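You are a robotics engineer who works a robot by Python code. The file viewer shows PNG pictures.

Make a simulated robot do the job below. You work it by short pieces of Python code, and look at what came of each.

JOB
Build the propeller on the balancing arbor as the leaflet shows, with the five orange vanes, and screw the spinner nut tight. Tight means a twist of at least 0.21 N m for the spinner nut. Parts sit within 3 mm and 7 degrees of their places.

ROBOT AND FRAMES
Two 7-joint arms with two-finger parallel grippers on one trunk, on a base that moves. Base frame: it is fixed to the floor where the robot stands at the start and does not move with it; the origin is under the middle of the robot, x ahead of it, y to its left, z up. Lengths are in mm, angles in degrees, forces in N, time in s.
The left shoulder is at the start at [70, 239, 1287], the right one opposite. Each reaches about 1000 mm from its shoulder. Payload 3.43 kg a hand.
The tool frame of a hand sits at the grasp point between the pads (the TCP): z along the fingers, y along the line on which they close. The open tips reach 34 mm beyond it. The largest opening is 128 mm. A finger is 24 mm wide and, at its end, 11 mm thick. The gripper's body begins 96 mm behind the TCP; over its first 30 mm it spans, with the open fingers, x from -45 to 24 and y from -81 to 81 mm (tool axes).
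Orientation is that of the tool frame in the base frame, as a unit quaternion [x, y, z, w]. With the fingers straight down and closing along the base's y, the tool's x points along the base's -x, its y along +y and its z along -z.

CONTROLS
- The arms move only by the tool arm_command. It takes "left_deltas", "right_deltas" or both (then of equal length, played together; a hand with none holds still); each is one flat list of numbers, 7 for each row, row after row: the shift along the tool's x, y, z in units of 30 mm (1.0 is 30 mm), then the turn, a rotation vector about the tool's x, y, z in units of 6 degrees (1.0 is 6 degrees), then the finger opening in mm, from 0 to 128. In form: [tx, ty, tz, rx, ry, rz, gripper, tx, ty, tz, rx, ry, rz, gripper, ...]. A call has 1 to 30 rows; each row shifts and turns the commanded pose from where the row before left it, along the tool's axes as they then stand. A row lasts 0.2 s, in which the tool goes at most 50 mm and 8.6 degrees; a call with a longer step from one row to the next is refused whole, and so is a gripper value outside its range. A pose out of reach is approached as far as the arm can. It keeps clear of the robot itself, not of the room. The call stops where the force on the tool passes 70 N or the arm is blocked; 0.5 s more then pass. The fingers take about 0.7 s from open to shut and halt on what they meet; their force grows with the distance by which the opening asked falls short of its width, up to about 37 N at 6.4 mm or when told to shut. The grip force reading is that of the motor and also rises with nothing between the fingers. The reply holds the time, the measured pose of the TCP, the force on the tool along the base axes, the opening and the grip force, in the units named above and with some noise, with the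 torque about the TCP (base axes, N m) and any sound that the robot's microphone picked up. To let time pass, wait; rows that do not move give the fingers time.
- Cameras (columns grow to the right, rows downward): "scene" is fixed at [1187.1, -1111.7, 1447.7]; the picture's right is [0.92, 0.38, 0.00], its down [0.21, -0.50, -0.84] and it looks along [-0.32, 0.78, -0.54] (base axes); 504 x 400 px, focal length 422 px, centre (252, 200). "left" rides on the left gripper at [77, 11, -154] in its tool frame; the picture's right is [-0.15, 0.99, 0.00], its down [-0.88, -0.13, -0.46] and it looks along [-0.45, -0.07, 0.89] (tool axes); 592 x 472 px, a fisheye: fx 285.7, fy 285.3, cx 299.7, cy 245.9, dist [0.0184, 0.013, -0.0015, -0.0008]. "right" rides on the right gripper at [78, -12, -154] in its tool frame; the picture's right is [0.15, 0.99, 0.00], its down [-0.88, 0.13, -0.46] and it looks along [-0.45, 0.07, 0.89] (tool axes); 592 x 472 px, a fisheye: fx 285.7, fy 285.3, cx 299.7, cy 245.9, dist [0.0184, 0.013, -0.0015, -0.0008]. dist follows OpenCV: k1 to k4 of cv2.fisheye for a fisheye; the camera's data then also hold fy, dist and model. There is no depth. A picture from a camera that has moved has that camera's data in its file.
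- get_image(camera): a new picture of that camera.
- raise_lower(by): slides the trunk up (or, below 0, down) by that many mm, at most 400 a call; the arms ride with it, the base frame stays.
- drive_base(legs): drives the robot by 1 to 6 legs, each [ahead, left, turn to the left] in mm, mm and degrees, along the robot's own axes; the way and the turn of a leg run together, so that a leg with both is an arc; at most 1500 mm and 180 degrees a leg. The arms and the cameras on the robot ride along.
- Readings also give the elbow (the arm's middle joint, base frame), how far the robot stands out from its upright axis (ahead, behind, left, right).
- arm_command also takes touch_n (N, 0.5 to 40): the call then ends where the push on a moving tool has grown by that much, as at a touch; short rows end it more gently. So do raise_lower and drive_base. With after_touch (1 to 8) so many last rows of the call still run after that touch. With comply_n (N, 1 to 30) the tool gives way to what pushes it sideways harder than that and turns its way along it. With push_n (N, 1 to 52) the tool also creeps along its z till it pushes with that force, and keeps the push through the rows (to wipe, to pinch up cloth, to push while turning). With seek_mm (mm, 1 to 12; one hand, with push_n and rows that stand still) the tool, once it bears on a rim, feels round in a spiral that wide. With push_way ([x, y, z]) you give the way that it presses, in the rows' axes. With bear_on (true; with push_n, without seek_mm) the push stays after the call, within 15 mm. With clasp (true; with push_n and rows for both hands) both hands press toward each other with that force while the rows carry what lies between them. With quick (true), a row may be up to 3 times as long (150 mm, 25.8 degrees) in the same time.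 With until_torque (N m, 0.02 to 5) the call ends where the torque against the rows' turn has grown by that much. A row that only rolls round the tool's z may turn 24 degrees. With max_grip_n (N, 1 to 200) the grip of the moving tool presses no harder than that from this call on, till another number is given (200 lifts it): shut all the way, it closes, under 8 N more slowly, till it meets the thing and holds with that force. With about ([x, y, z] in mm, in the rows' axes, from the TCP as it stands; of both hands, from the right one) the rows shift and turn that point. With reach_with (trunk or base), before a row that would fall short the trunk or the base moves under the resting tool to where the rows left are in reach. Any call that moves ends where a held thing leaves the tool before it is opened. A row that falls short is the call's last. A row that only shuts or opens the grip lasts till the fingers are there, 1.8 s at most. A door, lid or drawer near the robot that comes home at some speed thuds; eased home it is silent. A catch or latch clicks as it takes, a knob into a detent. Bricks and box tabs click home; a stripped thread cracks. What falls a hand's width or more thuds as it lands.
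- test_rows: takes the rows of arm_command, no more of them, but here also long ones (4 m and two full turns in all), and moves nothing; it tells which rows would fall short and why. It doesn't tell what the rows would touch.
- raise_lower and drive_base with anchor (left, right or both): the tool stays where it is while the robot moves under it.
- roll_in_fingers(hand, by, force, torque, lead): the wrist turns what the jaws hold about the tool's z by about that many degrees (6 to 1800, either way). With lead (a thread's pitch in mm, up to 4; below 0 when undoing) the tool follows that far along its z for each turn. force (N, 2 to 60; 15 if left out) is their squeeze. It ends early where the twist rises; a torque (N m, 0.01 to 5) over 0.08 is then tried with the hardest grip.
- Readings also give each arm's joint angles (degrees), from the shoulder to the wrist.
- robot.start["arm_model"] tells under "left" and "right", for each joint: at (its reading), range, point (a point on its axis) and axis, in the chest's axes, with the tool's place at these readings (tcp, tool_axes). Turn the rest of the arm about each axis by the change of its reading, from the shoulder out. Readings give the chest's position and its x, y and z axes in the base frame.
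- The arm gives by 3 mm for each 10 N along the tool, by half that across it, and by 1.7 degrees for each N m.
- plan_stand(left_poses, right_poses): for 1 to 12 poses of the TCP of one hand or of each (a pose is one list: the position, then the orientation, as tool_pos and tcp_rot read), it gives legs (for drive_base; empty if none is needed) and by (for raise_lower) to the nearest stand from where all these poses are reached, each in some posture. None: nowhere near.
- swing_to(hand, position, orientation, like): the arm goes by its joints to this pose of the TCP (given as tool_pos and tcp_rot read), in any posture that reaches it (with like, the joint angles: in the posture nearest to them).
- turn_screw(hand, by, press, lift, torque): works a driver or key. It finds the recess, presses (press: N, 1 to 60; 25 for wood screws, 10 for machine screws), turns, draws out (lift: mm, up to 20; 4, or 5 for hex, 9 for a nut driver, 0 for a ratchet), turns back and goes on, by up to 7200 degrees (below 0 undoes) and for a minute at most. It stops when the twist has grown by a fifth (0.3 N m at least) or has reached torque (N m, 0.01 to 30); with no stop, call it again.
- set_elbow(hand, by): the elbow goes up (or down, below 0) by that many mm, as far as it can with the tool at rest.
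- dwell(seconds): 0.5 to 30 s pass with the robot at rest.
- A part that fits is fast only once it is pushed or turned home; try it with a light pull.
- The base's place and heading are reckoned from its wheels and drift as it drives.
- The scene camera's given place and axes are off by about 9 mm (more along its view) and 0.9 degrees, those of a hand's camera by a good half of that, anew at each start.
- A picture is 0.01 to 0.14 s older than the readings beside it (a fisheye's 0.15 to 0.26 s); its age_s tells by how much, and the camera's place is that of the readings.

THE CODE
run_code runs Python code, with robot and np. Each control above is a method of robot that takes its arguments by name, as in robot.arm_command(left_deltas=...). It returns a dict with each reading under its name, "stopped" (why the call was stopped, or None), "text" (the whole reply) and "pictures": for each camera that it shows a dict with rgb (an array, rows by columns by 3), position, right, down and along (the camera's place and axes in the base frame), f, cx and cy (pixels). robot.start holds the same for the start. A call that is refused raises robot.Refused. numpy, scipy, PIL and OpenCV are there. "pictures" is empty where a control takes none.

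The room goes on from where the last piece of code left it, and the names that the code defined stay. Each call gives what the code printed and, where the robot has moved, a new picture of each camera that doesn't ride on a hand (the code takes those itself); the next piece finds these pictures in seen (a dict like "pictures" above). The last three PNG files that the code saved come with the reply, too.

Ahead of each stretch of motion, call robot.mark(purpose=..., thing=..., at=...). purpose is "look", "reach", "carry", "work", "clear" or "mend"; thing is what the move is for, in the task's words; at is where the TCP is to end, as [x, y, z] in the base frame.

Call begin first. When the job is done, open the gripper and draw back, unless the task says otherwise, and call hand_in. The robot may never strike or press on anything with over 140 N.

Request:
begin()

```text
The code runs in /workdir/runs/start0.
t: 0.0
left_tool_pos: [721.8, -37.5, 1056.4]
left_tcp_rot: [0.0, 1.0, 0.001, 0.0]
left_force: [0.2, -0.4, -1.0]
left_moment: [-0.02, 0.0, -0.01]
left_opening: 128.1
left_grasp_force: 0.0
left_joint angles: [70.7, -6.8, -42.1, 57.7, 42.0, -115.8, 44.1]
left_elbow: [478.5, 169.0, 1169.7]
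right_tool_pos: [443.9, -408.7, 1091.8]
right_tcp_rot: [-0.001, 1.0, 0.001, -0.001]
right_force: [0.7, -0.5, -0.2]
right_moment: [0.01, -0.01, 0.01]
right_opening: 127.9
right_grasp_force: 0.1
right_joint angles: [-26.4, 123.3, 14.1, 127.3, 105.9, -60.1, 44.9]
right_elbow: [205.0, -592.1, 1490.6]
trunk travel left (down, up): [-767.0, 173.0]
robot x, y, heading: [0.2, 1.2, -0.1]
stands out: [781.0, 299.0, 303.0, 685.0]
chest position: [5.9, -3.2, 1287.0]
chest axes: [[1.0, 0.0, -0.004], [0.0, 1.0, 0.002], [0.004, -0.002, 1.0]]
at 0 s; pictures: scene
```

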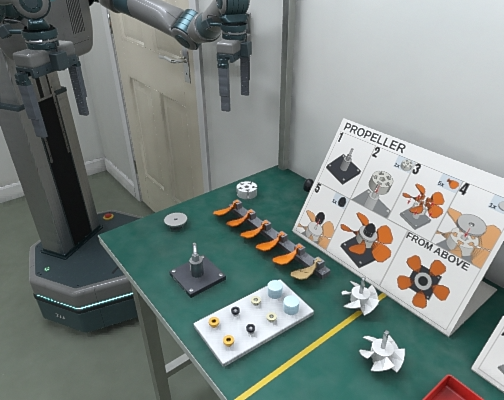

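```python
from PIL import Image
import json
print(robot.start.keys())
print(robot.start["arm_model"])
def save(p,name,scale=2,crop=None):
    im=Image.fromarray(p['rgb'])
    if crop: im=im.crop(crop)
    im=im.resize((int(im.width*scale),int(im.height*scale)),Image.LANCZOS)
    im.save(name)
P={}
for c in ['scene','left','right']:
    r=robot.get_image(camera=c)
    p=r['pictures'][c]
    P[c]=p
    print({k:v for k,v in p.items() if k!='rgb'})
    save(p,c+'.png',2.5 if c=='scene' else 2)
```

```text
dict_keys(['stopped', 'text', 't', 'left_tool_pos', 'left_tcp_rot', 'left_force', 'left_moment', 'left_opening', 'left_grasp_force', 'left_joint angles', 'left_elbow', 'right_tool_pos', 'right_tcp_rot', 'right_force', 'right_moment', 'right_opening', 'right_grasp_force', 'right_joint angles', 'right_elbow', 'trunk travel left (down, up)', 'robot x, y, heading', 'stands out', 'chest position', 'chest axes', 'pictures', 'arm_model'])
{'left': {'at': [70.65, -6.83, -42.08, 57.66, 42.03, -115.81, 44.08], 'range': [[-66.0, 170.0], [-23.0, 147.0], [-147.0, 147.0], [2.0, 144.0], [-164.0, 164.0], [-115.0, 115.0], [-172.0, 172.0]], 'point': [[64.8, 165.9, 0.3], [64.8, 242.0, 0.1], [185.4, 226.7, -41.6], [472.2, 169.1, -115.3], [564.5, 110.1, -89.4], [711.8, -32.9, 11.7], [712.2, -33.1, -43.3]], 'axis': [[0.0, -1.0, 0.002], [0.3275, 0.0019, 0.9448], [-0.9381, 0.1195, 0.325], [-0.3029, -0.7381, -0.6029], [-0.6436, 0.625, -0.4418], [-0.6956, -0.7185, -0.003], [-0.0072, 0.0028, 1.0]], 'slides': [False, False, False, False, False, False, False], 'tcp': [713.5, -33.6, -224.3], 'tool_axes': [[-1.0, -0.0001, -0.0072], [-0.0001, 1.0, -0.0028], [0.0072, -0.0028, -1.0]]}, 'right': {'at': [-26.39, 123.29, 14.06, 127.33, 105.9, -60.14, 44.93], 'range': [[-66.0, 170.0], [-23.0, 147.0], [-147.0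, 147.0], [2.0, 144.0], [-164.0, 164.0], [-115.0, 115.0], [-172.0, 172.0]], 'point': [[64.8, -160.7, 0.9], [64.8, -236.9, 1.1], [95.9, -344.2, 64.6], [199.8, -590.2, 204.8], [291.6, -543.3, 159.5], [432.8, -403.3, 46.2], [433.1, -403.4, -8.8]], 'axis': [[0.0, -1.0, 0.002], [-0.8976, 0.0009, 0.4409], [0.242, -0.8349, 0.4943], [0.1394, 0.5341, 0.8339], [0.6168, 0.6119, -0.495], [0.7068, -0.7073, 0.0064], [0.0068, -0.0023, -1.0]], 'slides': [False, False, False, False, False, False, False], 'tcp': [434.4, -403.8, -189.8], 'tool_axes': [[-1.0, -0.0008, -0.0068], [-0.0008, 1.0, -0.0023], [0.0068, -0.0023, -1.0]]}}
{'position': array([ 1187.1, -1111.7,  1447.7]), 'right': array([0.9231, 0.3845, 0.    ]), 'down': array([ 0.2071, -0.4972, -0.8426]), 'along': array([-0.324 ,  0.7778, -0.5386]), 'f': 422.0, 'cx': 252.0, 'cy': 200.0, 'age_s': 0.096}
{'position': array([ 645.2,  -27.7, 1207.6]), 'right': array([0.1467, 0.9891, 0.0021]), 'down': array([ 0.8803, -0.1315,  0.4558]), 'along': array([ 0.4512, -0.0651, -0.8901]), 'f': 285.7, 'cx': 299.7, 'cy': 245.9, 'fy': 285.3, 'dist': array([ 0.0184,  0.013 , -0.0015, -0.0008]), 'model': 'fisheye', 'age_s': 0.206}
{'position': array([ 364.8, -420.6, 1244.8]), 'right': array([-0.1465,  0.9892,  0.0011]), 'down': array([0.8808, 0.1299, 0.4553]), 'along': array([ 0.4503,  0.0677, -0.8903]), 'f': 285.7, 'cx': 299.7, 'cy': 245.9, 'fy': 285.3, 'dist': array([ 0.0184,  0.013 , -0.0015, -0.0008]), 'model': 'fisheye', 'age_s': 0.173}
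at 0 s; pictures: scene.png, left.png, right.png
```

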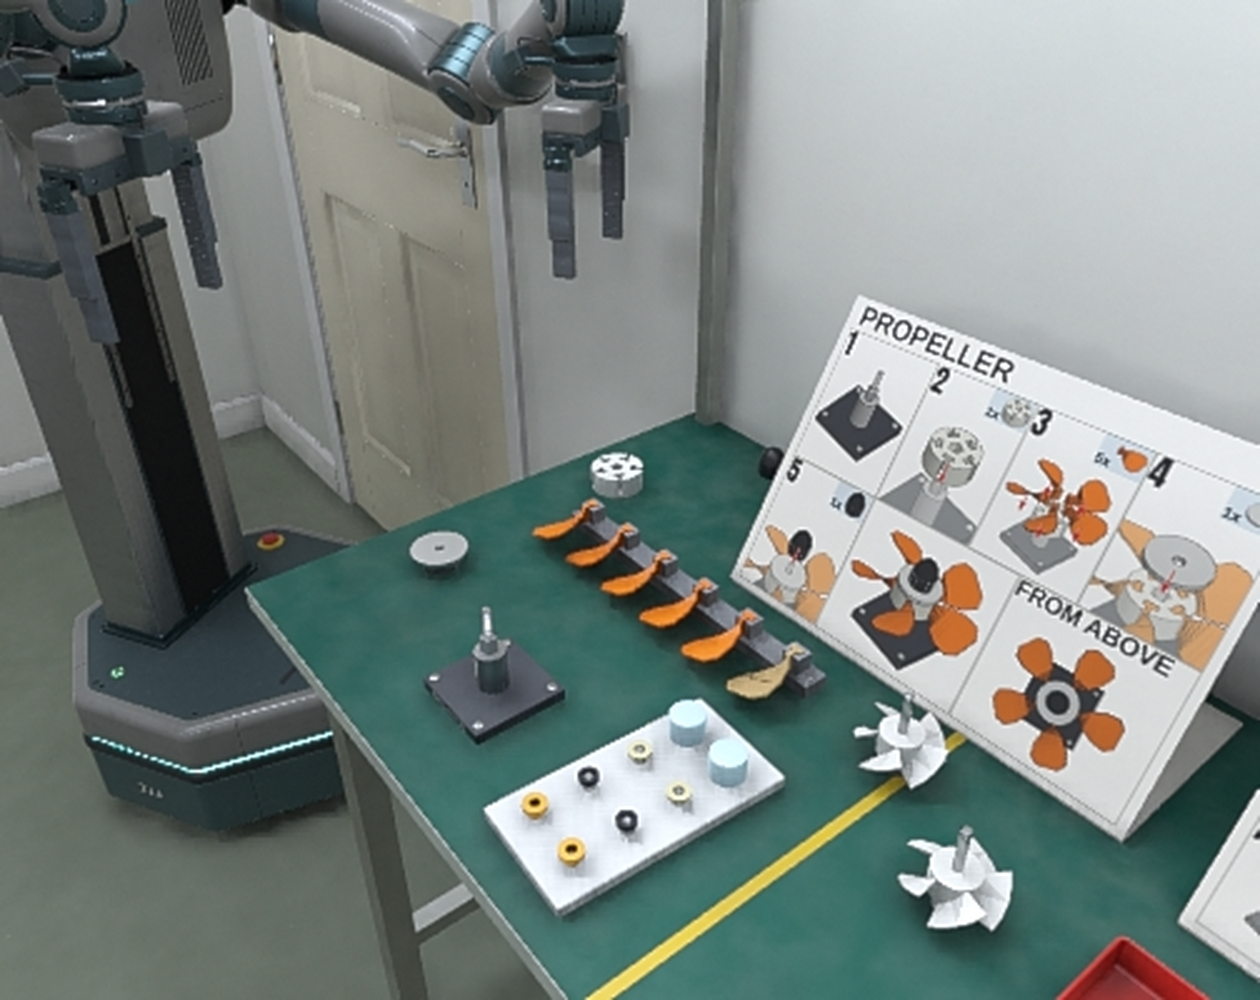

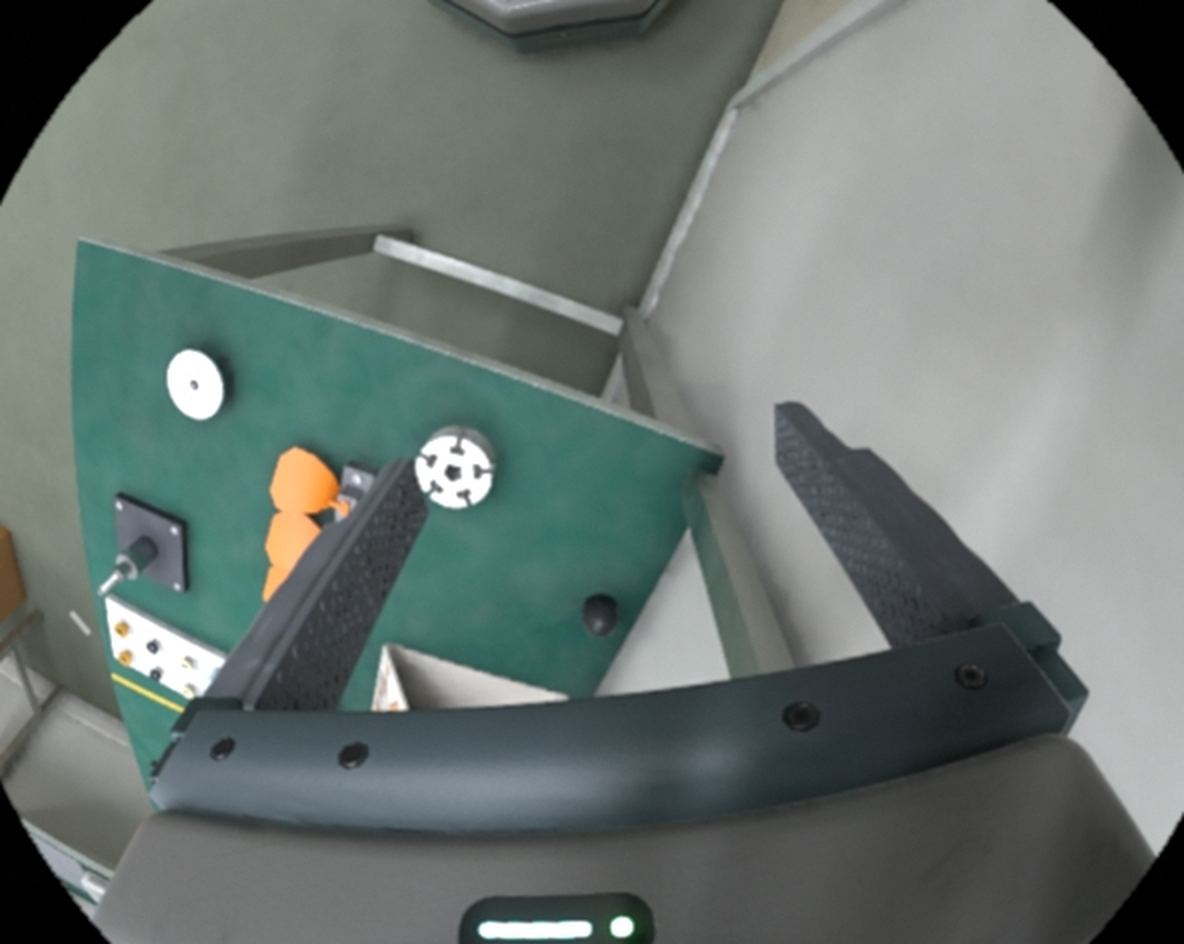

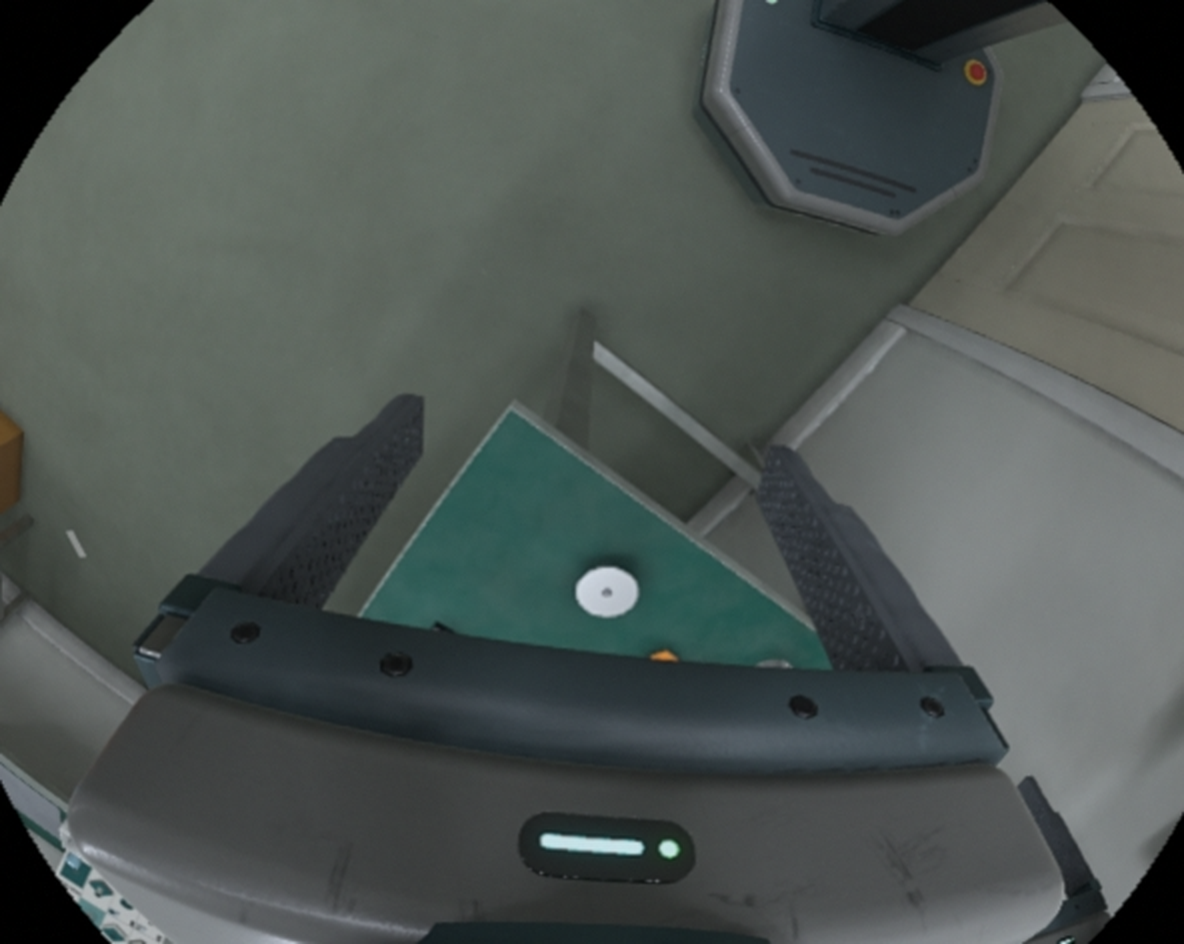

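```python
def avg(c,n=6):
    ims=[]
    for i in range(n):
        p=robot.get_image(camera=c)['pictures'][c]
        ims.append(p['rgb'].astype(float))
    p=dict(p); p['rgb']=np.clip(np.mean(ims,0)+.5,0,255).astype(np.uint8)
    return p
S0=avg('scene',10); L0=avg('left',6); R0=avg('right',6)
save(S0,'a.png',6,(285,110,504,340))
save(S0,'b.png',7,(155,165,345,305))
save(L0,'c.png',5,(40,160,330,360))
```

```text
at 0 s; pictures: a.png, b.png, c.png
```

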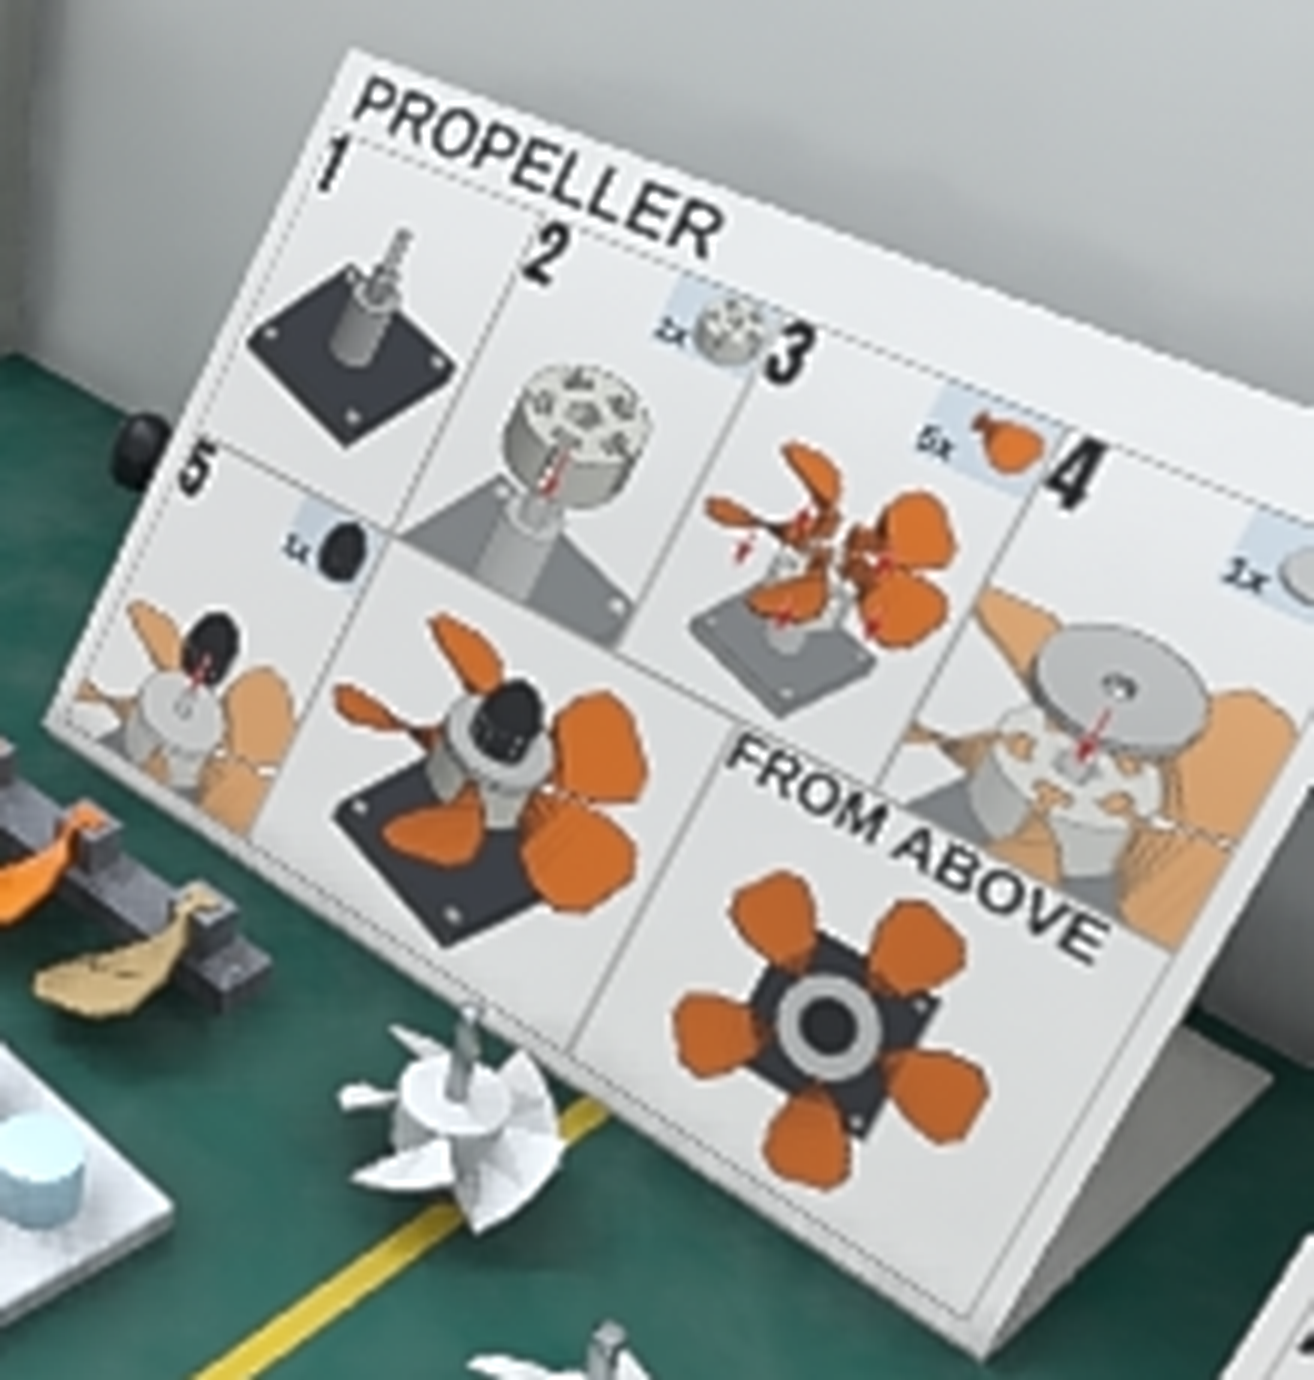

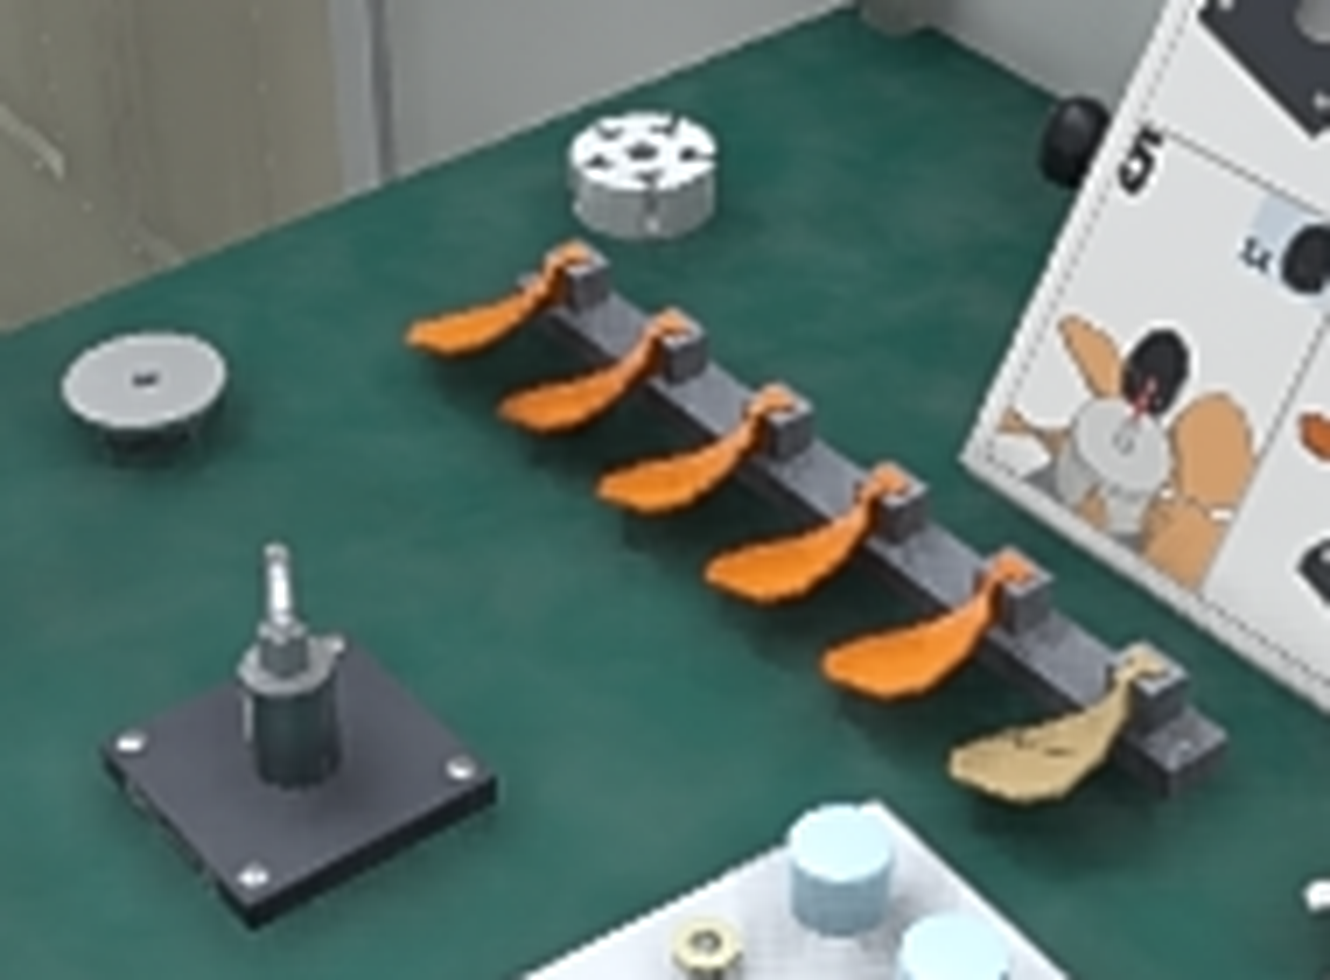

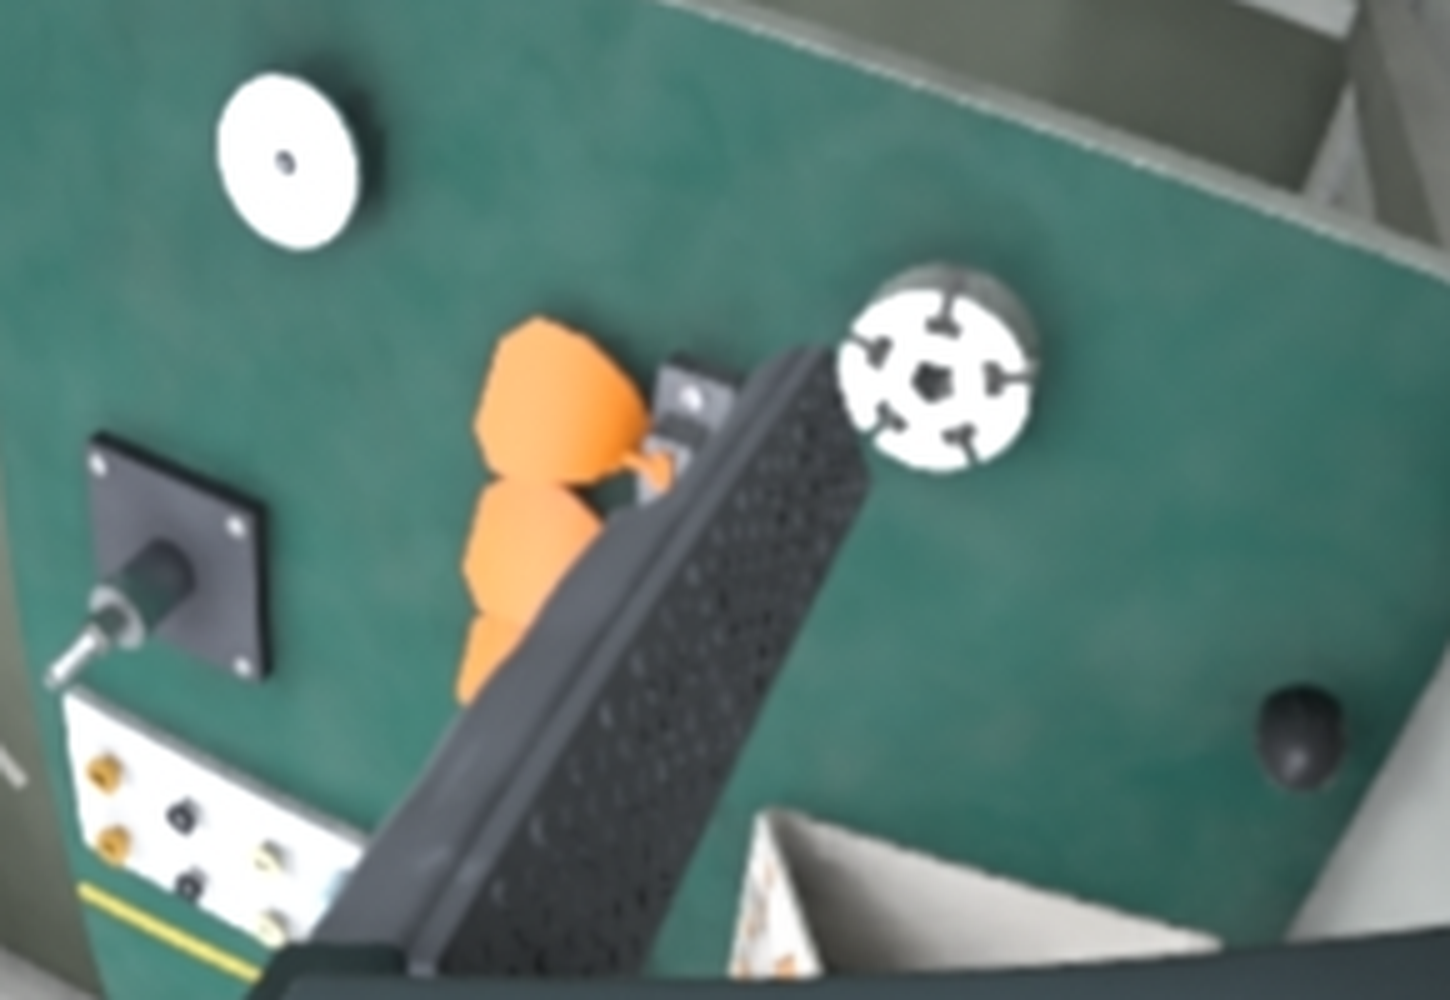

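```python
import cv2
from scipy.spatial.transform import Rotation as Rot
from scipy.optimize import least_squares
np.set_printoptions(precision=2,suppress=True,linewidth=150)
def camR(p): return np.array([p['right'],p['down'],p['along']]).T
def ray(p,uv):
    u,v=uv
    if p.get('model')=='fisheye':
        x=(u-p['cx'])/p['f']; y=(v-p['cy'])/p['fy']; td=np.hypot(x,y); k=p['dist']; t=td
        for i in range(20):
            t=td/(1+k[0]*t**2+k[1]*t**4+k[2]*t**6+k[3]*t**8)
        d=np.array([np.sin(t)*x/td,np.sin(t)*y/td,np.cos(t)])
    else:
        d=np.array([(u-p['cx'])/p['f'],(v-p['cy'])/p['f'],1.])
    d=camR(p)@d
    return np.array(p['position'],float),d/np.linalg.norm(d)
def proj(p,X):
    X=np.atleast_2d(np.array(X,float))
    d=(X-p['position'])@np.linalg.inv(camR(p)).T
    if p.get('model')=='fisheye':
        r=np.hypot(d[:,0],d[:,1])+1e-12; t=np.arctan2(r,d[:,2]); k=p['dist']
        td=t*(1+k[0]*t**2+k[1]*t**4+k[2]*t**6+k[3]*t**8)
        return np.c_[p['cx']+p['f']*td*d[:,0]/r,p['cy']+p['fy']*td*d[:,1]/r]
    return np.c_[p['cx']+p['f']*d[:,0]/d[:,2],p['cy']+p['f']*d[:,1]/d[:,2]]
def tri(obs):
    A=np.zeros((3,3));b=np.zeros(3);rs=[]
    for p,uv in obs:
        o,d=ray(p,uv);M=np.eye(3)-np.outer(d,d);A+=M;b+=M@o;rs.append((o,M))
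    X=np.linalg.solve(A,b)
    return X,[round(float(np.linalg.norm(M@(X-o))),1) for o,M in rs]
def onz(p,uv,z):
    o,d=ray(p,uv);return o+d*(z-o[2])/d[2]
sb=lambda u,v:(155+u/7,165+v/7)
lc=lambda u,v:(40+u/5,160+v/5)
print('hub',tri([(S0,sb(643,151)),(L0,lc(933,381))]))
print('washer',tri([(S0,sb(146,379)),(L0,lc(286,161)),(R0,(303.5,296))]))
print('washer',tri([(L0,lc(286,161)),(R0,(303.5,296))]))
print('arbor tip',tri([(S0,sb(275,549)),(L0,lc(52,683))]))
print('bolts')
for a,b in [((130,742),(97,462)),((334,646),(235,524)),((461,768),(243,666))]:
    print(tri([(S0,sb(*a)),(L0,lc(*b))]))
print('nut top',tri([(S0,sb(1080,103)),(L0,lc(1300,765))]))
print('vane1 root',tri([(S0,sb(574,254)),(L0,lc(660,470))]))
print('table corner',tri([(S0,(247/2.5,587/2.5)),(L0,(40,120)),(R0,(257,201.5))]))
print('leaflet corner',tri([(S0,sb(962,458)),(L0,lc(765,812))]))
```

```text
hub (array([ 789.26, -162.9 ,  838.5 ]), [12.5, 12.5])
washer (array([ 680.85, -369.26,  825.76]), [12.3, 13.2, 3.7])
washer (array([ 690.14, -367.86,  817.44]), [5.6, 5.6])
arbor tip (array([ 825.46, -521.32,  903.18]), [12.1, 12.1])
bolts
(array([ 775.35, -536.74,  822.17]), [11.5, 11.5])
(array([ 811.13, -470.84,  822.54]), [11.1, 11.1])
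(array([ 874.35, -506.39,  823.37]), [11.1, 11.1])
nut top (array([940.09, -74.78, 849.18]), [7.8, 7.8])
vane1 root (array([ 801.45, -255.94,  846.19]), [12.8, 12.8])
table corner (array([ 521.3 , -475.84,  802.9 ]), [13.2, 13.5, 8.5])
leaflet corner (array([ 963.02, -285.22,  819.51]), [10.8, 10.8])
at 0 s; pictures: none, as the robot has not moved
```

```python
from PIL import ImageDraw
def pose(r,h): return np.array(r[h+'_tool_pos'],float),Rot.from_quat(r[h+'_tcp_rot']).as_matrix()
def show(p,name,scale,crop,pts=(),lines=(),grid=True,gamma=1.0):
    a=p['rgb']
    if gamma!=1: a=(255*(a/255.)**gamma).astype(np.uint8)
    crop=tuple(int(c) for c in crop)
    im=Image.fromarray(a).crop(crop); im=im.resize((int(im.width*scale),int(im.height*scale)),Image.BICUBIC)
    d=ImageDraw.Draw(im)
    T=lambda uv:((uv[0]-crop[0])*scale,(uv[1]-crop[1])*scale)
    for uv in pts:
        x,y=T(uv); d.line([x-5,y,x+5,y],fill=(255,0,0)); d.line([x,y-5,x,y+5],fill=(255,0,0))
    cols=[(255,0,0),(0,0,255),(255,0,255),(0,200,0),(255,255,0)]
    for i,l in enumerate(lines):
        c=cols[0]
        if isinstance(l,tuple): l,c=l[0],cols[l[1]]
        d.line([T(uv) for uv in l],fill=c)
    if name: im.save(name)
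    return im
st=robot.start
tips=np.array([[x,y,34] for x in (-12,0,12) for y in (-64,64,-75,75)],float)
pl,Rl=pose(st,'left');pr,Rr=pose(st,'right')
show(L0,'a.png',4,(150,180,470,330),proj(L0,pl+tips@Rl.T))
show(R0,'b.png',4,(150,180,470,330),proj(R0,pr+tips@Rr.T))
show(S0,'c.png',5,(0,20,280,160),np.r_[proj(S0,pr+tips@Rr.T),proj(S0,pl+tips@Rl.T)])
r=robot.get_image(camera='left'); print(r.keys()); print(r['text'])
for p,(t,R) in ((L0,(pl,Rl)),(R0,(pr,Rr))):
    print(R.T@(p['position']-t)); print(np.round(R.T@camR(p),4).T.tolist())
```

```text
dict_keys(['stopped', 'text', 'taken', 'pictures'])
taken
[  76.6    10.1  -151.18]
[[-0.1467, 0.9891, -0.0001], [-0.8803, -0.1306, -0.4561], [-0.4512, -0.0669, 0.89]]
[  79.43  -11.44 -152.86]
[[0.1445, 0.9895, 0.0012], [-0.8801, 0.1291, -0.4568], [-0.4522, 0.065, 0.8895]]
at 0 s; pictures: a.png, b.png, c.png
```

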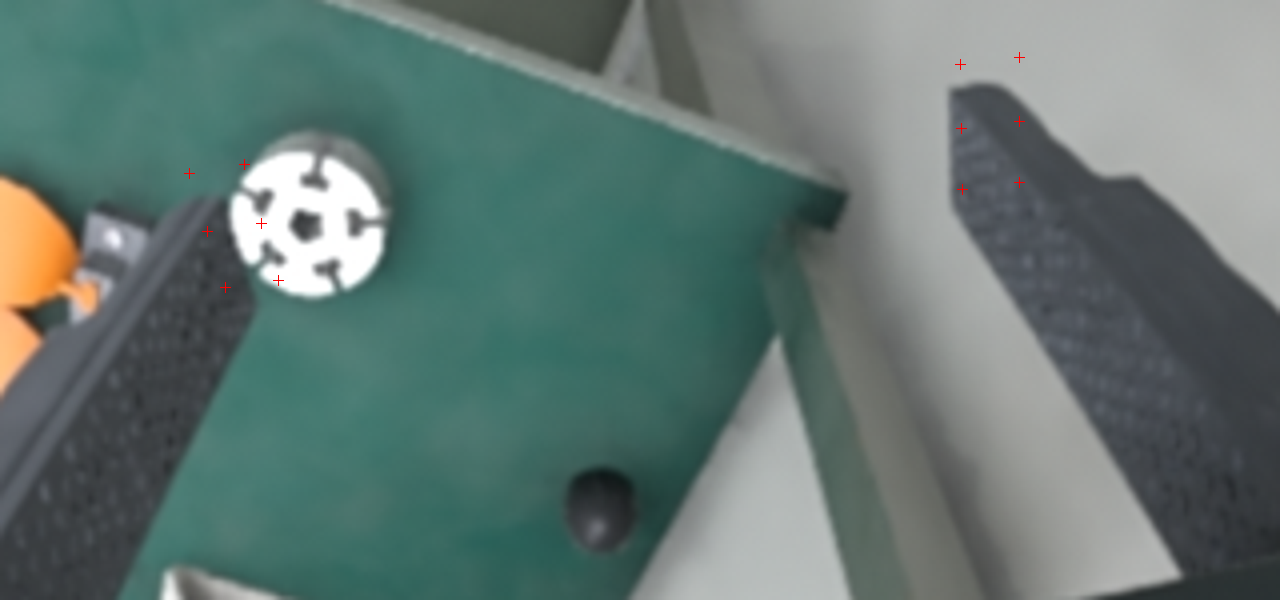

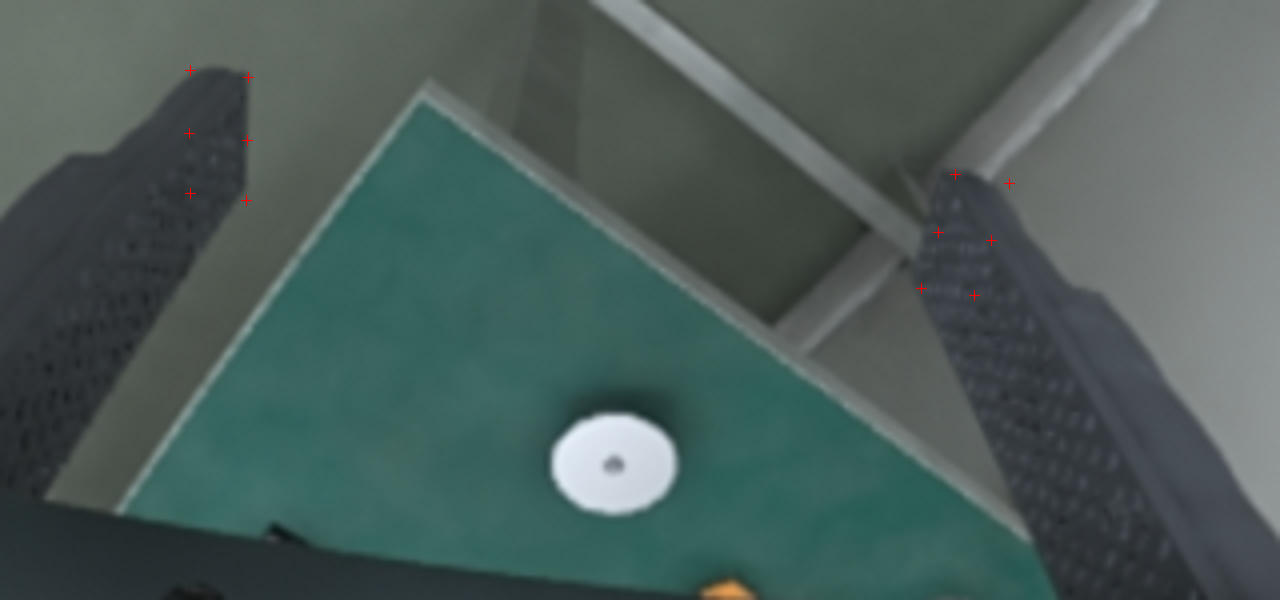

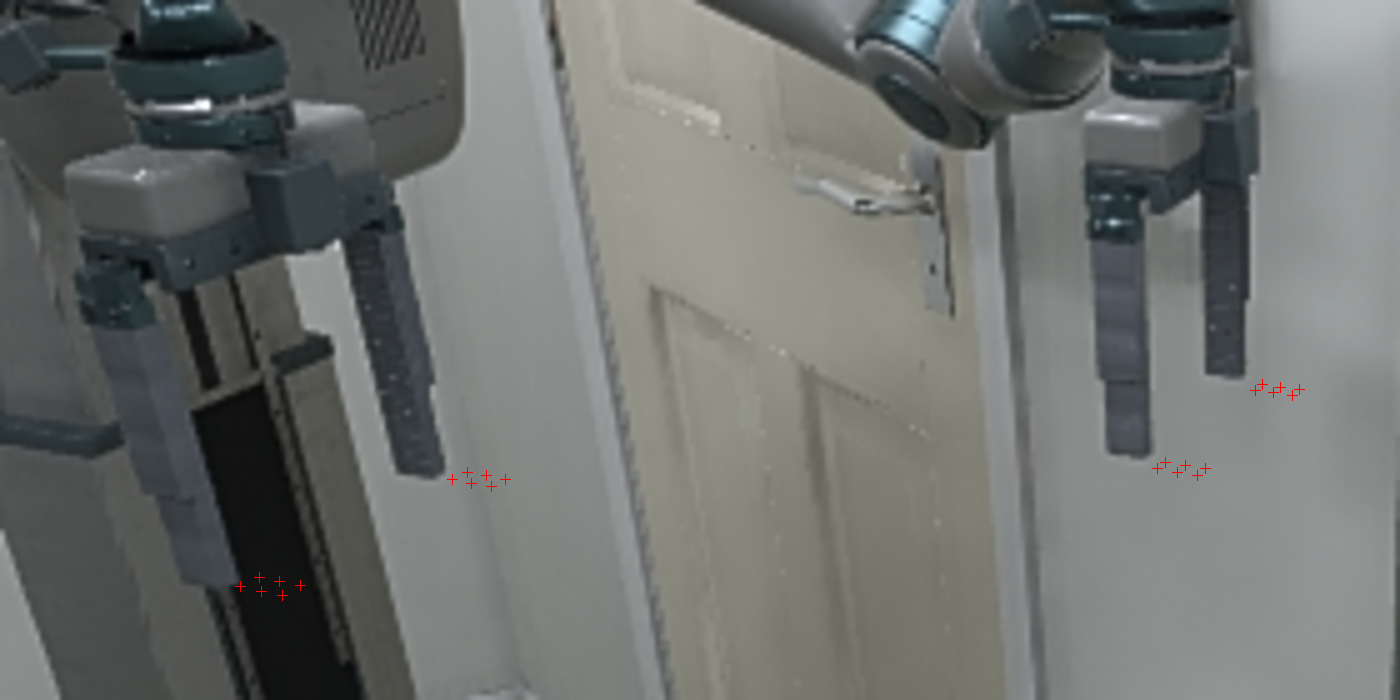

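```python
ps=[robot.get_image(camera='left')['pictures']['left'] for i in range(6)]
for p in ps: print(p['position'],np.round(p['along'],4).tolist())
def corr(p,x):
    q=dict(p);R=camR(p)@Rot.from_rotvec(np.radians(x[3:6])).as_matrix()
    q['position']=p['position']+camR(p)@x[:3];q['right'],q['down'],q['along']=R.T
    return q
sc=lambda u,v:(u/5,20+v/5)
hc=lambda u,v:(150+u/4,180+v/4)
known=[('S',pr+Rr@[0,-69.5,34],sc(212,582)),('S',pr+Rr@[0,69.5,34],sc(421,471)),('S',pl+Rl@[0,-69.5,34],sc(1129,453)),('S',pl+Rl@[0,69.5,34],sc(1224,373)),
 ('L',pl+Rl@[12,64,34],hc(950,90)),('L',pl+Rl@[-12,64,34],hc(953,208)),('L',pl+Rl@[12,-64,34],hc(224,196)),('L',pl+Rl@[-12,-64,34],hc(256,305)),
 ('R',pr+Rr@[12,64,34],hc(945,172)),('R',pr+Rr@[-12,64,34],hc(914,283)),('R',pr+Rr@[12,-64,34],hc(248,75)),('R',pr+Rr@[-12,-64,34],hc(246,196))]
tracks={'hub':[('S',sb(643,151)),('L',lc(933,381))],
'washer':[('S',sb(146,379)),('L',lc(286,161)),('R',hc(614,464))],
'tip':[('S',sb(275,549)),('L',lc(52,683))],
'b1':[('S',sb(130,742)),('L',lc(97,462))],'b2':[('S',sb(334,646)),('L',lc(235,524))],'b3':[('S',sb(461,768)),('L',lc(243,666))],
'root1':[('S',sb(574,254)),('L',lc(660,470))],
'corner':[('S',(247/2.5,587/2.5)),('L',(40,120)),('R',hc(424,88))],
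'leaf':[('S',sb(962,458)),('L',lc(765,812))],
'nutc':[('S',sb(1074,143)),('L',lc(1301,737))]}
C0={'S':S0,'L':L0,'R':R0}
names=list(tracks)
X0=np.array([tri([(C0[c],uv) for c,uv in tracks[n]])[0] for n in names])
def res(x):
    C={c:corr(C0[c],x[6*i:6*i+6]) for i,c in enumerate('SLR')}
    out=list(x[:18]/np.array([9,9,14,.9,.9,.9]+[4,4,4,.5,.5,.5]*2))
    for c,X,uv in known: out+=list((proj(C[c],X)[0]-uv)/1.)
    for n,X in zip(names,x[18:].reshape(-1,3)):
        for c,uv in tracks[n]: out+=list((proj(C[c],X)[0]-uv)/.5)
    return np.array(out)
s=least_squares(res,np.r_[np.zeros(18),X0.ravel()])
print(s.x[:18].reshape(3,6),s.cost,s.fun)
for n,X in zip(names,s.x[18:].reshape(-1,3)):print(n,X)
C1={c:corr(C0[c],s.x[6*i:6*i+6]) for i,c in enumerate('SLR')}
x_init=s.x.copy()
```

```text
[ 645.2  -27.7 1207.6] [0.4512, -0.0651, -0.8901]
[ 645.2  -27.7 1207.6] [0.4512, -0.0651, -0.8901]
[ 645.2  -27.7 1207.6] [0.4512, -0.0651, -0.8901]
[ 645.2  -27.7 1207.6] [0.4512, -0.0651, -0.8901]
[ 645.2  -27.7 1207.6] [0.4512, -0.0651, -0.8901]
[ 645.2  -27.7 1207.6] [0.4512, -0.0651, -0.8901]
[[ 3.5   3.02 -1.17 -0.36  0.99  0.98]
 [ 3.67 -3.62  2.34  0.32 -0.2   0.6 ]
 [ 1.1  -0.58 -2.34 -0.42 -0.03 -0.19]] 11.525398566683648 [ 0.39  0.34 -0.08 -0.4   1.09  1.09  0.92 -0.9   0.59  0.64 -0.4   1.2   0.27 -0.14 -0.59 -0.84 -0.05 -0.38  0.19 -0.17  0.4  -0.02  0.44 -0.4
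  0.41 -0.32 -0.76 -1.31 -0.39  0.76 -0.06 -0.57  1.18  1.21  0.56 -0.14 -0.11  0.39 -0.07 -0.4  -0.25 -0.29 -0.28  0.07  0.1   0.12 -0.12 -0.42
  0.06  0.67  0.09 -0.74  0.54  0.04 -0.4  -0.3   0.03  0.01 -0.03 -0.02 -0.77 -0.03  0.52  0.44 -0.29  0.01  0.21  0.19  0.18 -0.03 -0.07 -0.08
  0.06  0.79 -0.27 -1.36 -0.17  1.14  0.08 -0.03 -0.04 -0.06 -0.11  0.07  0.04  0.06]
hub [ 800.45 -158.2   822.81]
washer [ 687.14 -363.88  818.  ]
tip [ 828.47 -517.    893.54]
b1 [ 776.94 -531.05  812.09]
b2 [ 814.85 -467.05  811.71]
b3 [ 878.57 -504.84  812.14]
root1 [ 810.89 -252.65  832.87]
corner [ 524.88 -469.49  797.13]
leaf [ 975.65 -286.9   804.54]
nutc [959.1  -71.7  811.82]
at 0 s; pictures: none, as the robot has not moved
```

```python
a=np.radians(-30.7); e1=np.array([np.cos(a),np.sin(a),0]); e2=np.array([-np.sin(a),np.cos(a),0]); O=np.array([524.9,-469.5,0])
tb=lambda X:np.array([(X-O)@e1,(X-O)@e2,X[2]])
Sx,Lx,Rx=C1['S'],C1['L'],C1['R']
for n,X in zip(names,s.x[18:].reshape(-1,3)):print(n,tb(X))
print('back corner',tb(onz(Lx,hc(848,190),799)))
print('back edge',tb(onz(Lx,hc(630,598),799)))
print('post',tb(onz(Lx,hc(765,235),799)),tb(onz(Lx,hc(800,225),799)),tb(onz(Sx,(708/2.5,423/2.5),799)))
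print('wall floor',tb(onz(Lx,(735/2,110/2),0)),tb(onz(Lx,(650/2,300/2),0)),tb(onz(Rx,(890/2,325/2),0)),tb(onz(Rx,(780/2,435/2),0)))
print('wall2 floor',tb(onz(Rx,(887/2,312/2),0)),tb(onz(Rx,(1082/2,95/2),0)))
print('legs',tb(onz(Rx,(585/2,312/2),0)),tb(onz(Lx,(410/2,232/2),0)),tb(onz(Lx,(630/2,310/2),0)))
print('leaflet bottom',tb(onz(Sx,sb(962,458),799)),tb(onz(Sx,(285+985/6,110+1360/6),799)),tb(onz(Sx,(285+1272/6,110+1078/6),799)),tb(onz(Lx,lc(1222,940),799)))
# leaflet top-left corner on plane e1=const
o,d=ray(Sx,(285+350/6,110+48/6)); t=(295-(o-O)@e1)/(d@e1); print('leaf top',tb(o+t*d))
for uv in [(574,254),(671,322),(774,398),(888,478),(1011,566),(1144,660)]: print('root',tb(onz(Sx,sb(*uv),833)))
save(S0,'a.png',4,(0,0,330,250))
```

```text
hub [ 78.   408.35 822.81]
washer [ 85.58 173.65 818.  ]
tip [285.28 114.14 893.54]
b1 [248.14  75.75 812.09]
b2 [248.07 150.14 811.71]
b3 [322.14 150.18 812.14]
root1 [135.2  332.47 832.87]
corner [ -0.02  -0.01 797.13]
leaf [294.35 387.14 804.54]
nutc [170.26 563.73 811.82]
back corner [ -1.7  599.36 799.  ]
back edge [226.38 601.21 799.  ]
post [ 28.19 577.03 799.  ] [ 19.04 588.18 799.  ] [ 33.89 587.54 799.  ]
wall floor [-459.98  608.38    0.  ] [-17.94 604.82   0.  ] [-438.72  619.32    0.  ] [-58.   610.09   0.  ]
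wall2 floor [-454.07  590.03    0.  ] [-1302.32   596.2      0.  ]
legs [17.11 67.07  0.  ] [17.77 80.25  0.  ] [ 17.82 574.34   0.  ]
leaflet bottom [289.09 392.2  799.  ] [714.32 398.39 799.  ] [710.37 589.91 799.  ] [292.71 577.79 799.  ]
leaf top [ 295.    531.64 1067.13]
root [135.27 332.11 833.  ]
root [194.18 332.91 833.  ]
root [254.21 332.24 833.  ]
root [313.96 333.07 833.  ]
root [374.21 333.31 833.  ]
root [433.83 333.93 833.  ]
at 0 s; pictures: a.png
```

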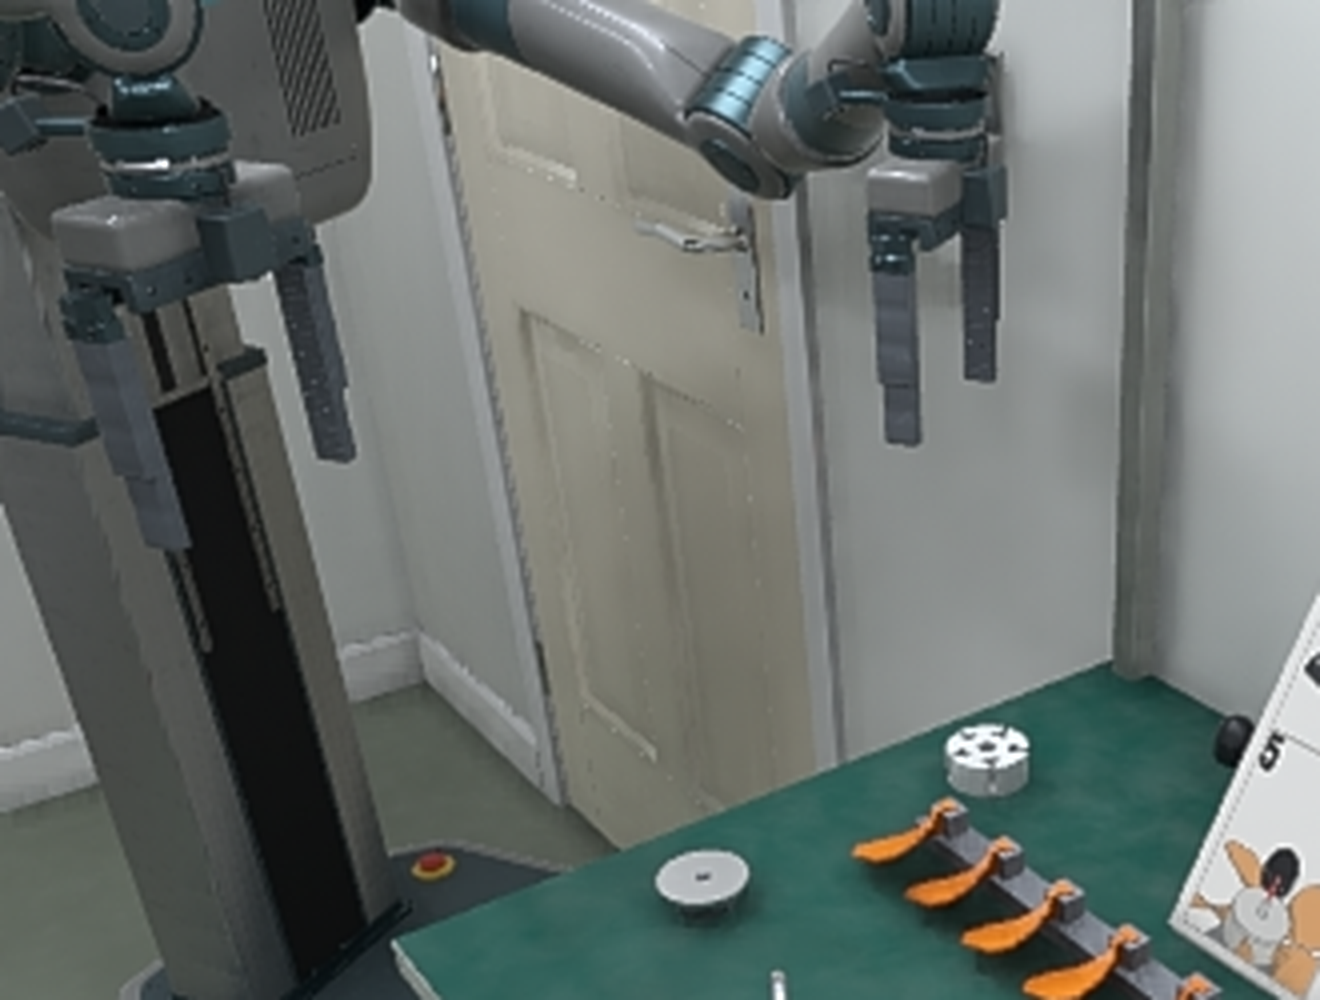

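```python
AM=robot.start['arm_model']['left']
def fk(q,AM=AM):
    R=np.eye(3);t=np.zeros(3);pts=[]
    for i in range(7):
        p=np.array(AM['point'][i]);ax=np.array(AM['axis'][i]);ax=ax/np.linalg.norm(ax)
        pts.append(R@p+t)
        Ri=Rot.from_rotvec(ax*np.radians(q[i]-AM['at'][i])).as_matrix()
        t=t+R@(p-Ri@p);R=R@Ri
    return R@np.array(AM['tcp'])+t,R@np.array(AM['tool_axes']).T,np.array(pts)
def Rz(d): return Rot.from_euler('z',d,degrees=True).as_matrix()
RD=np.diag([-1.,1,-1])
def down(yaw): return Rz(yaw)@RD
W=lambda u,v,z:O+u*e1+v*e2+np.array([0,0,z])
for uv in [(258,25),(325,17)]: print('base front',onz(Lx,uv,60))
for uv in [(447,118),(385,102),(350,55)]: print('base',onz(Rx,uv,60))
rng=np.array(AM['range'])
def ik(X,R,cp,cR,q0,wq=.02):
    def f(q):
        t,Rt,_=fk(q)
        return np.r_[cR@t+cp-X,200*Rot.from_matrix((cR@Rt).T@R).as_rotvec(),wq*(q-q0)[:6]]
    s=least_squares(f,np.clip(q0,rng[:,0]+1,rng[:,1]-1),bounds=(rng[:,0],rng[:,1]))
    return s.x,np.linalg.norm(s.fun[:6]),fk(s.x)[2]@cR.T+cp
cp=W(-340,-119,1287);cR=Rz(-30.7)
q0=np.array([50,40,-40,80,70,-90,0.])
for n,(u,v,z),y in [('hub',(78,408,838),0),('hub',(78,408,838),40),('arb',(285,114,900),0),('v1',(135,300,850),-90),('v1',(135,300,850),90),('v5',(374,300,850),-90),('v5',(374,300,850),90),('wash',(86,174,845),0),('nut',(170,564,840),90)]:
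    q,e,pts=ik(W(u,v,z),down(y-30.7),cp,cR,q0);print(n,y,q.round(0),round(e,1),tb(pts[3]).round(0))
```

```text
base front [ 270.92 -118.65   60.  ]
base front [280.32 134.33  60.  ]
base [263.51 206.62  60.  ]
base [270.69 -84.65  60.  ]
base [ 110.95 -259.71   60.  ]
hub 0 [ 25.  79. -50. 109.  71. -71.  30.] 0.0 [-210.  538. 1195.]
hub 40 [ 25.  79. -50. 109.  71. -71.  70.] 0.0 [-210.  538. 1195.]
arb 0 [  53.   33.  -55.   92.   60. -103.   46.] 0.0 [  35.  335. 1079.]
v1 -90 [ 31.  63. -47. 112.  64. -88. -50.] 0.0 [-142.  492. 1112.]
v1 90 [ 31.  63. -47. 112.  64. -88. 130.] 0.0 [-142.  492. 1112.]
v5 -90 [ 56.  35. -49.  58.  57. -91. -77.] 0.0 [  40.  348. 1100.]
v5 90 [ 56.  35. -49.  58.  57. -91. 103.] 0.0 [  40.  348. 1100.]
wash 0 [ 33.  53. -54. 125.  57. -96.  60.] 0.0 [-108.  450. 1065.]
nut 90 [ 31.  67. -38.  71.  73. -80.  86.] 0.0 [-157.  510. 1143.]
at 0 s; pictures: none, as the robot has not moved
```

```python
D=W(-345,-155,0);th=-30.7
w=Rz(-th/2)@D/np.sinc(np.radians(th/2)/np.pi)
print(D,w)
robot.mark(purpose='reach',thing='hub',at=(D+Rz(th)@pl).tolist())
r=robot.drive_base(legs=[[float(w[0]),float(w[1]),th]])
print(r['text'])
last=r
V={}
def snap(n,k=4):
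    p=avg('left',k);p['t'],p['R']=pose(last,'left');p['open']=last['left_opening'];p['q']=last['left_joint angles'];V[n]=p
    s_=avg('scene',k);p['S']=s_
    return p
p=snap('d0');save(p,'left.png',2)
print(p['R'].T@(p['position']-p['t']),np.round(p['R'].T@camR(p),4).T.tolist())
```

```text
[ 149.12 -426.64    0.  ] [ 259.83 -376.43    0.  ]
t: 3.5
left_tool_pos: [756.6, -836.7, 1056.1]
left_tcp_rot: [0.268, 0.963, 0.001, -0.001]
left_force: [0.3, -0.1, 0.0]
left_moment: [0.0, 0.0, -0.03]
left_opening: 128.1
left_grasp_force: 0.0
left_joint angles: [70.6, -6.8, -42.1, 57.7, 42.0, -115.9, 44.1]
left_elbow: [654.6, -535.1, 1168.5]
right_tool_pos: [325.7, -1009.2, 1091.4]
right_tcp_rot: [0.268, 0.963, 0.001, -0.001]
right_force: [0.2, -0.1, -0.8]
right_moment: [0.0, -0.01, -0.03]
right_opening: 127.9
right_grasp_force: 0.0
right_joint angles: [-26.4, 123.3, 14.1, 127.3, 106.0, -60.2, 44.9]
right_elbow: [29.1, -1046.4, 1488.4]
trunk travel left (down, up): [-767.0, 173.0]
robot x, y, heading: [155.4, -427.8, -31.1]
stands out: [780.0, 299.0, 304.0, 684.0]
chest position: [160.8, -434.7, 1287.2]
chest axes: [[0.8559, -0.5172, -0.0038], [0.5172, 0.8559, 0.0016], [0.0025, -0.0033, 1.0]]
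[  76.98   11.81 -153.29] [[-0.1466, 0.9892, 0.0001], [-0.8814, -0.1304, -0.4541], [-0.4492, -0.0665, 0.891]]
at 4 s; pictures: scene, left.png
```

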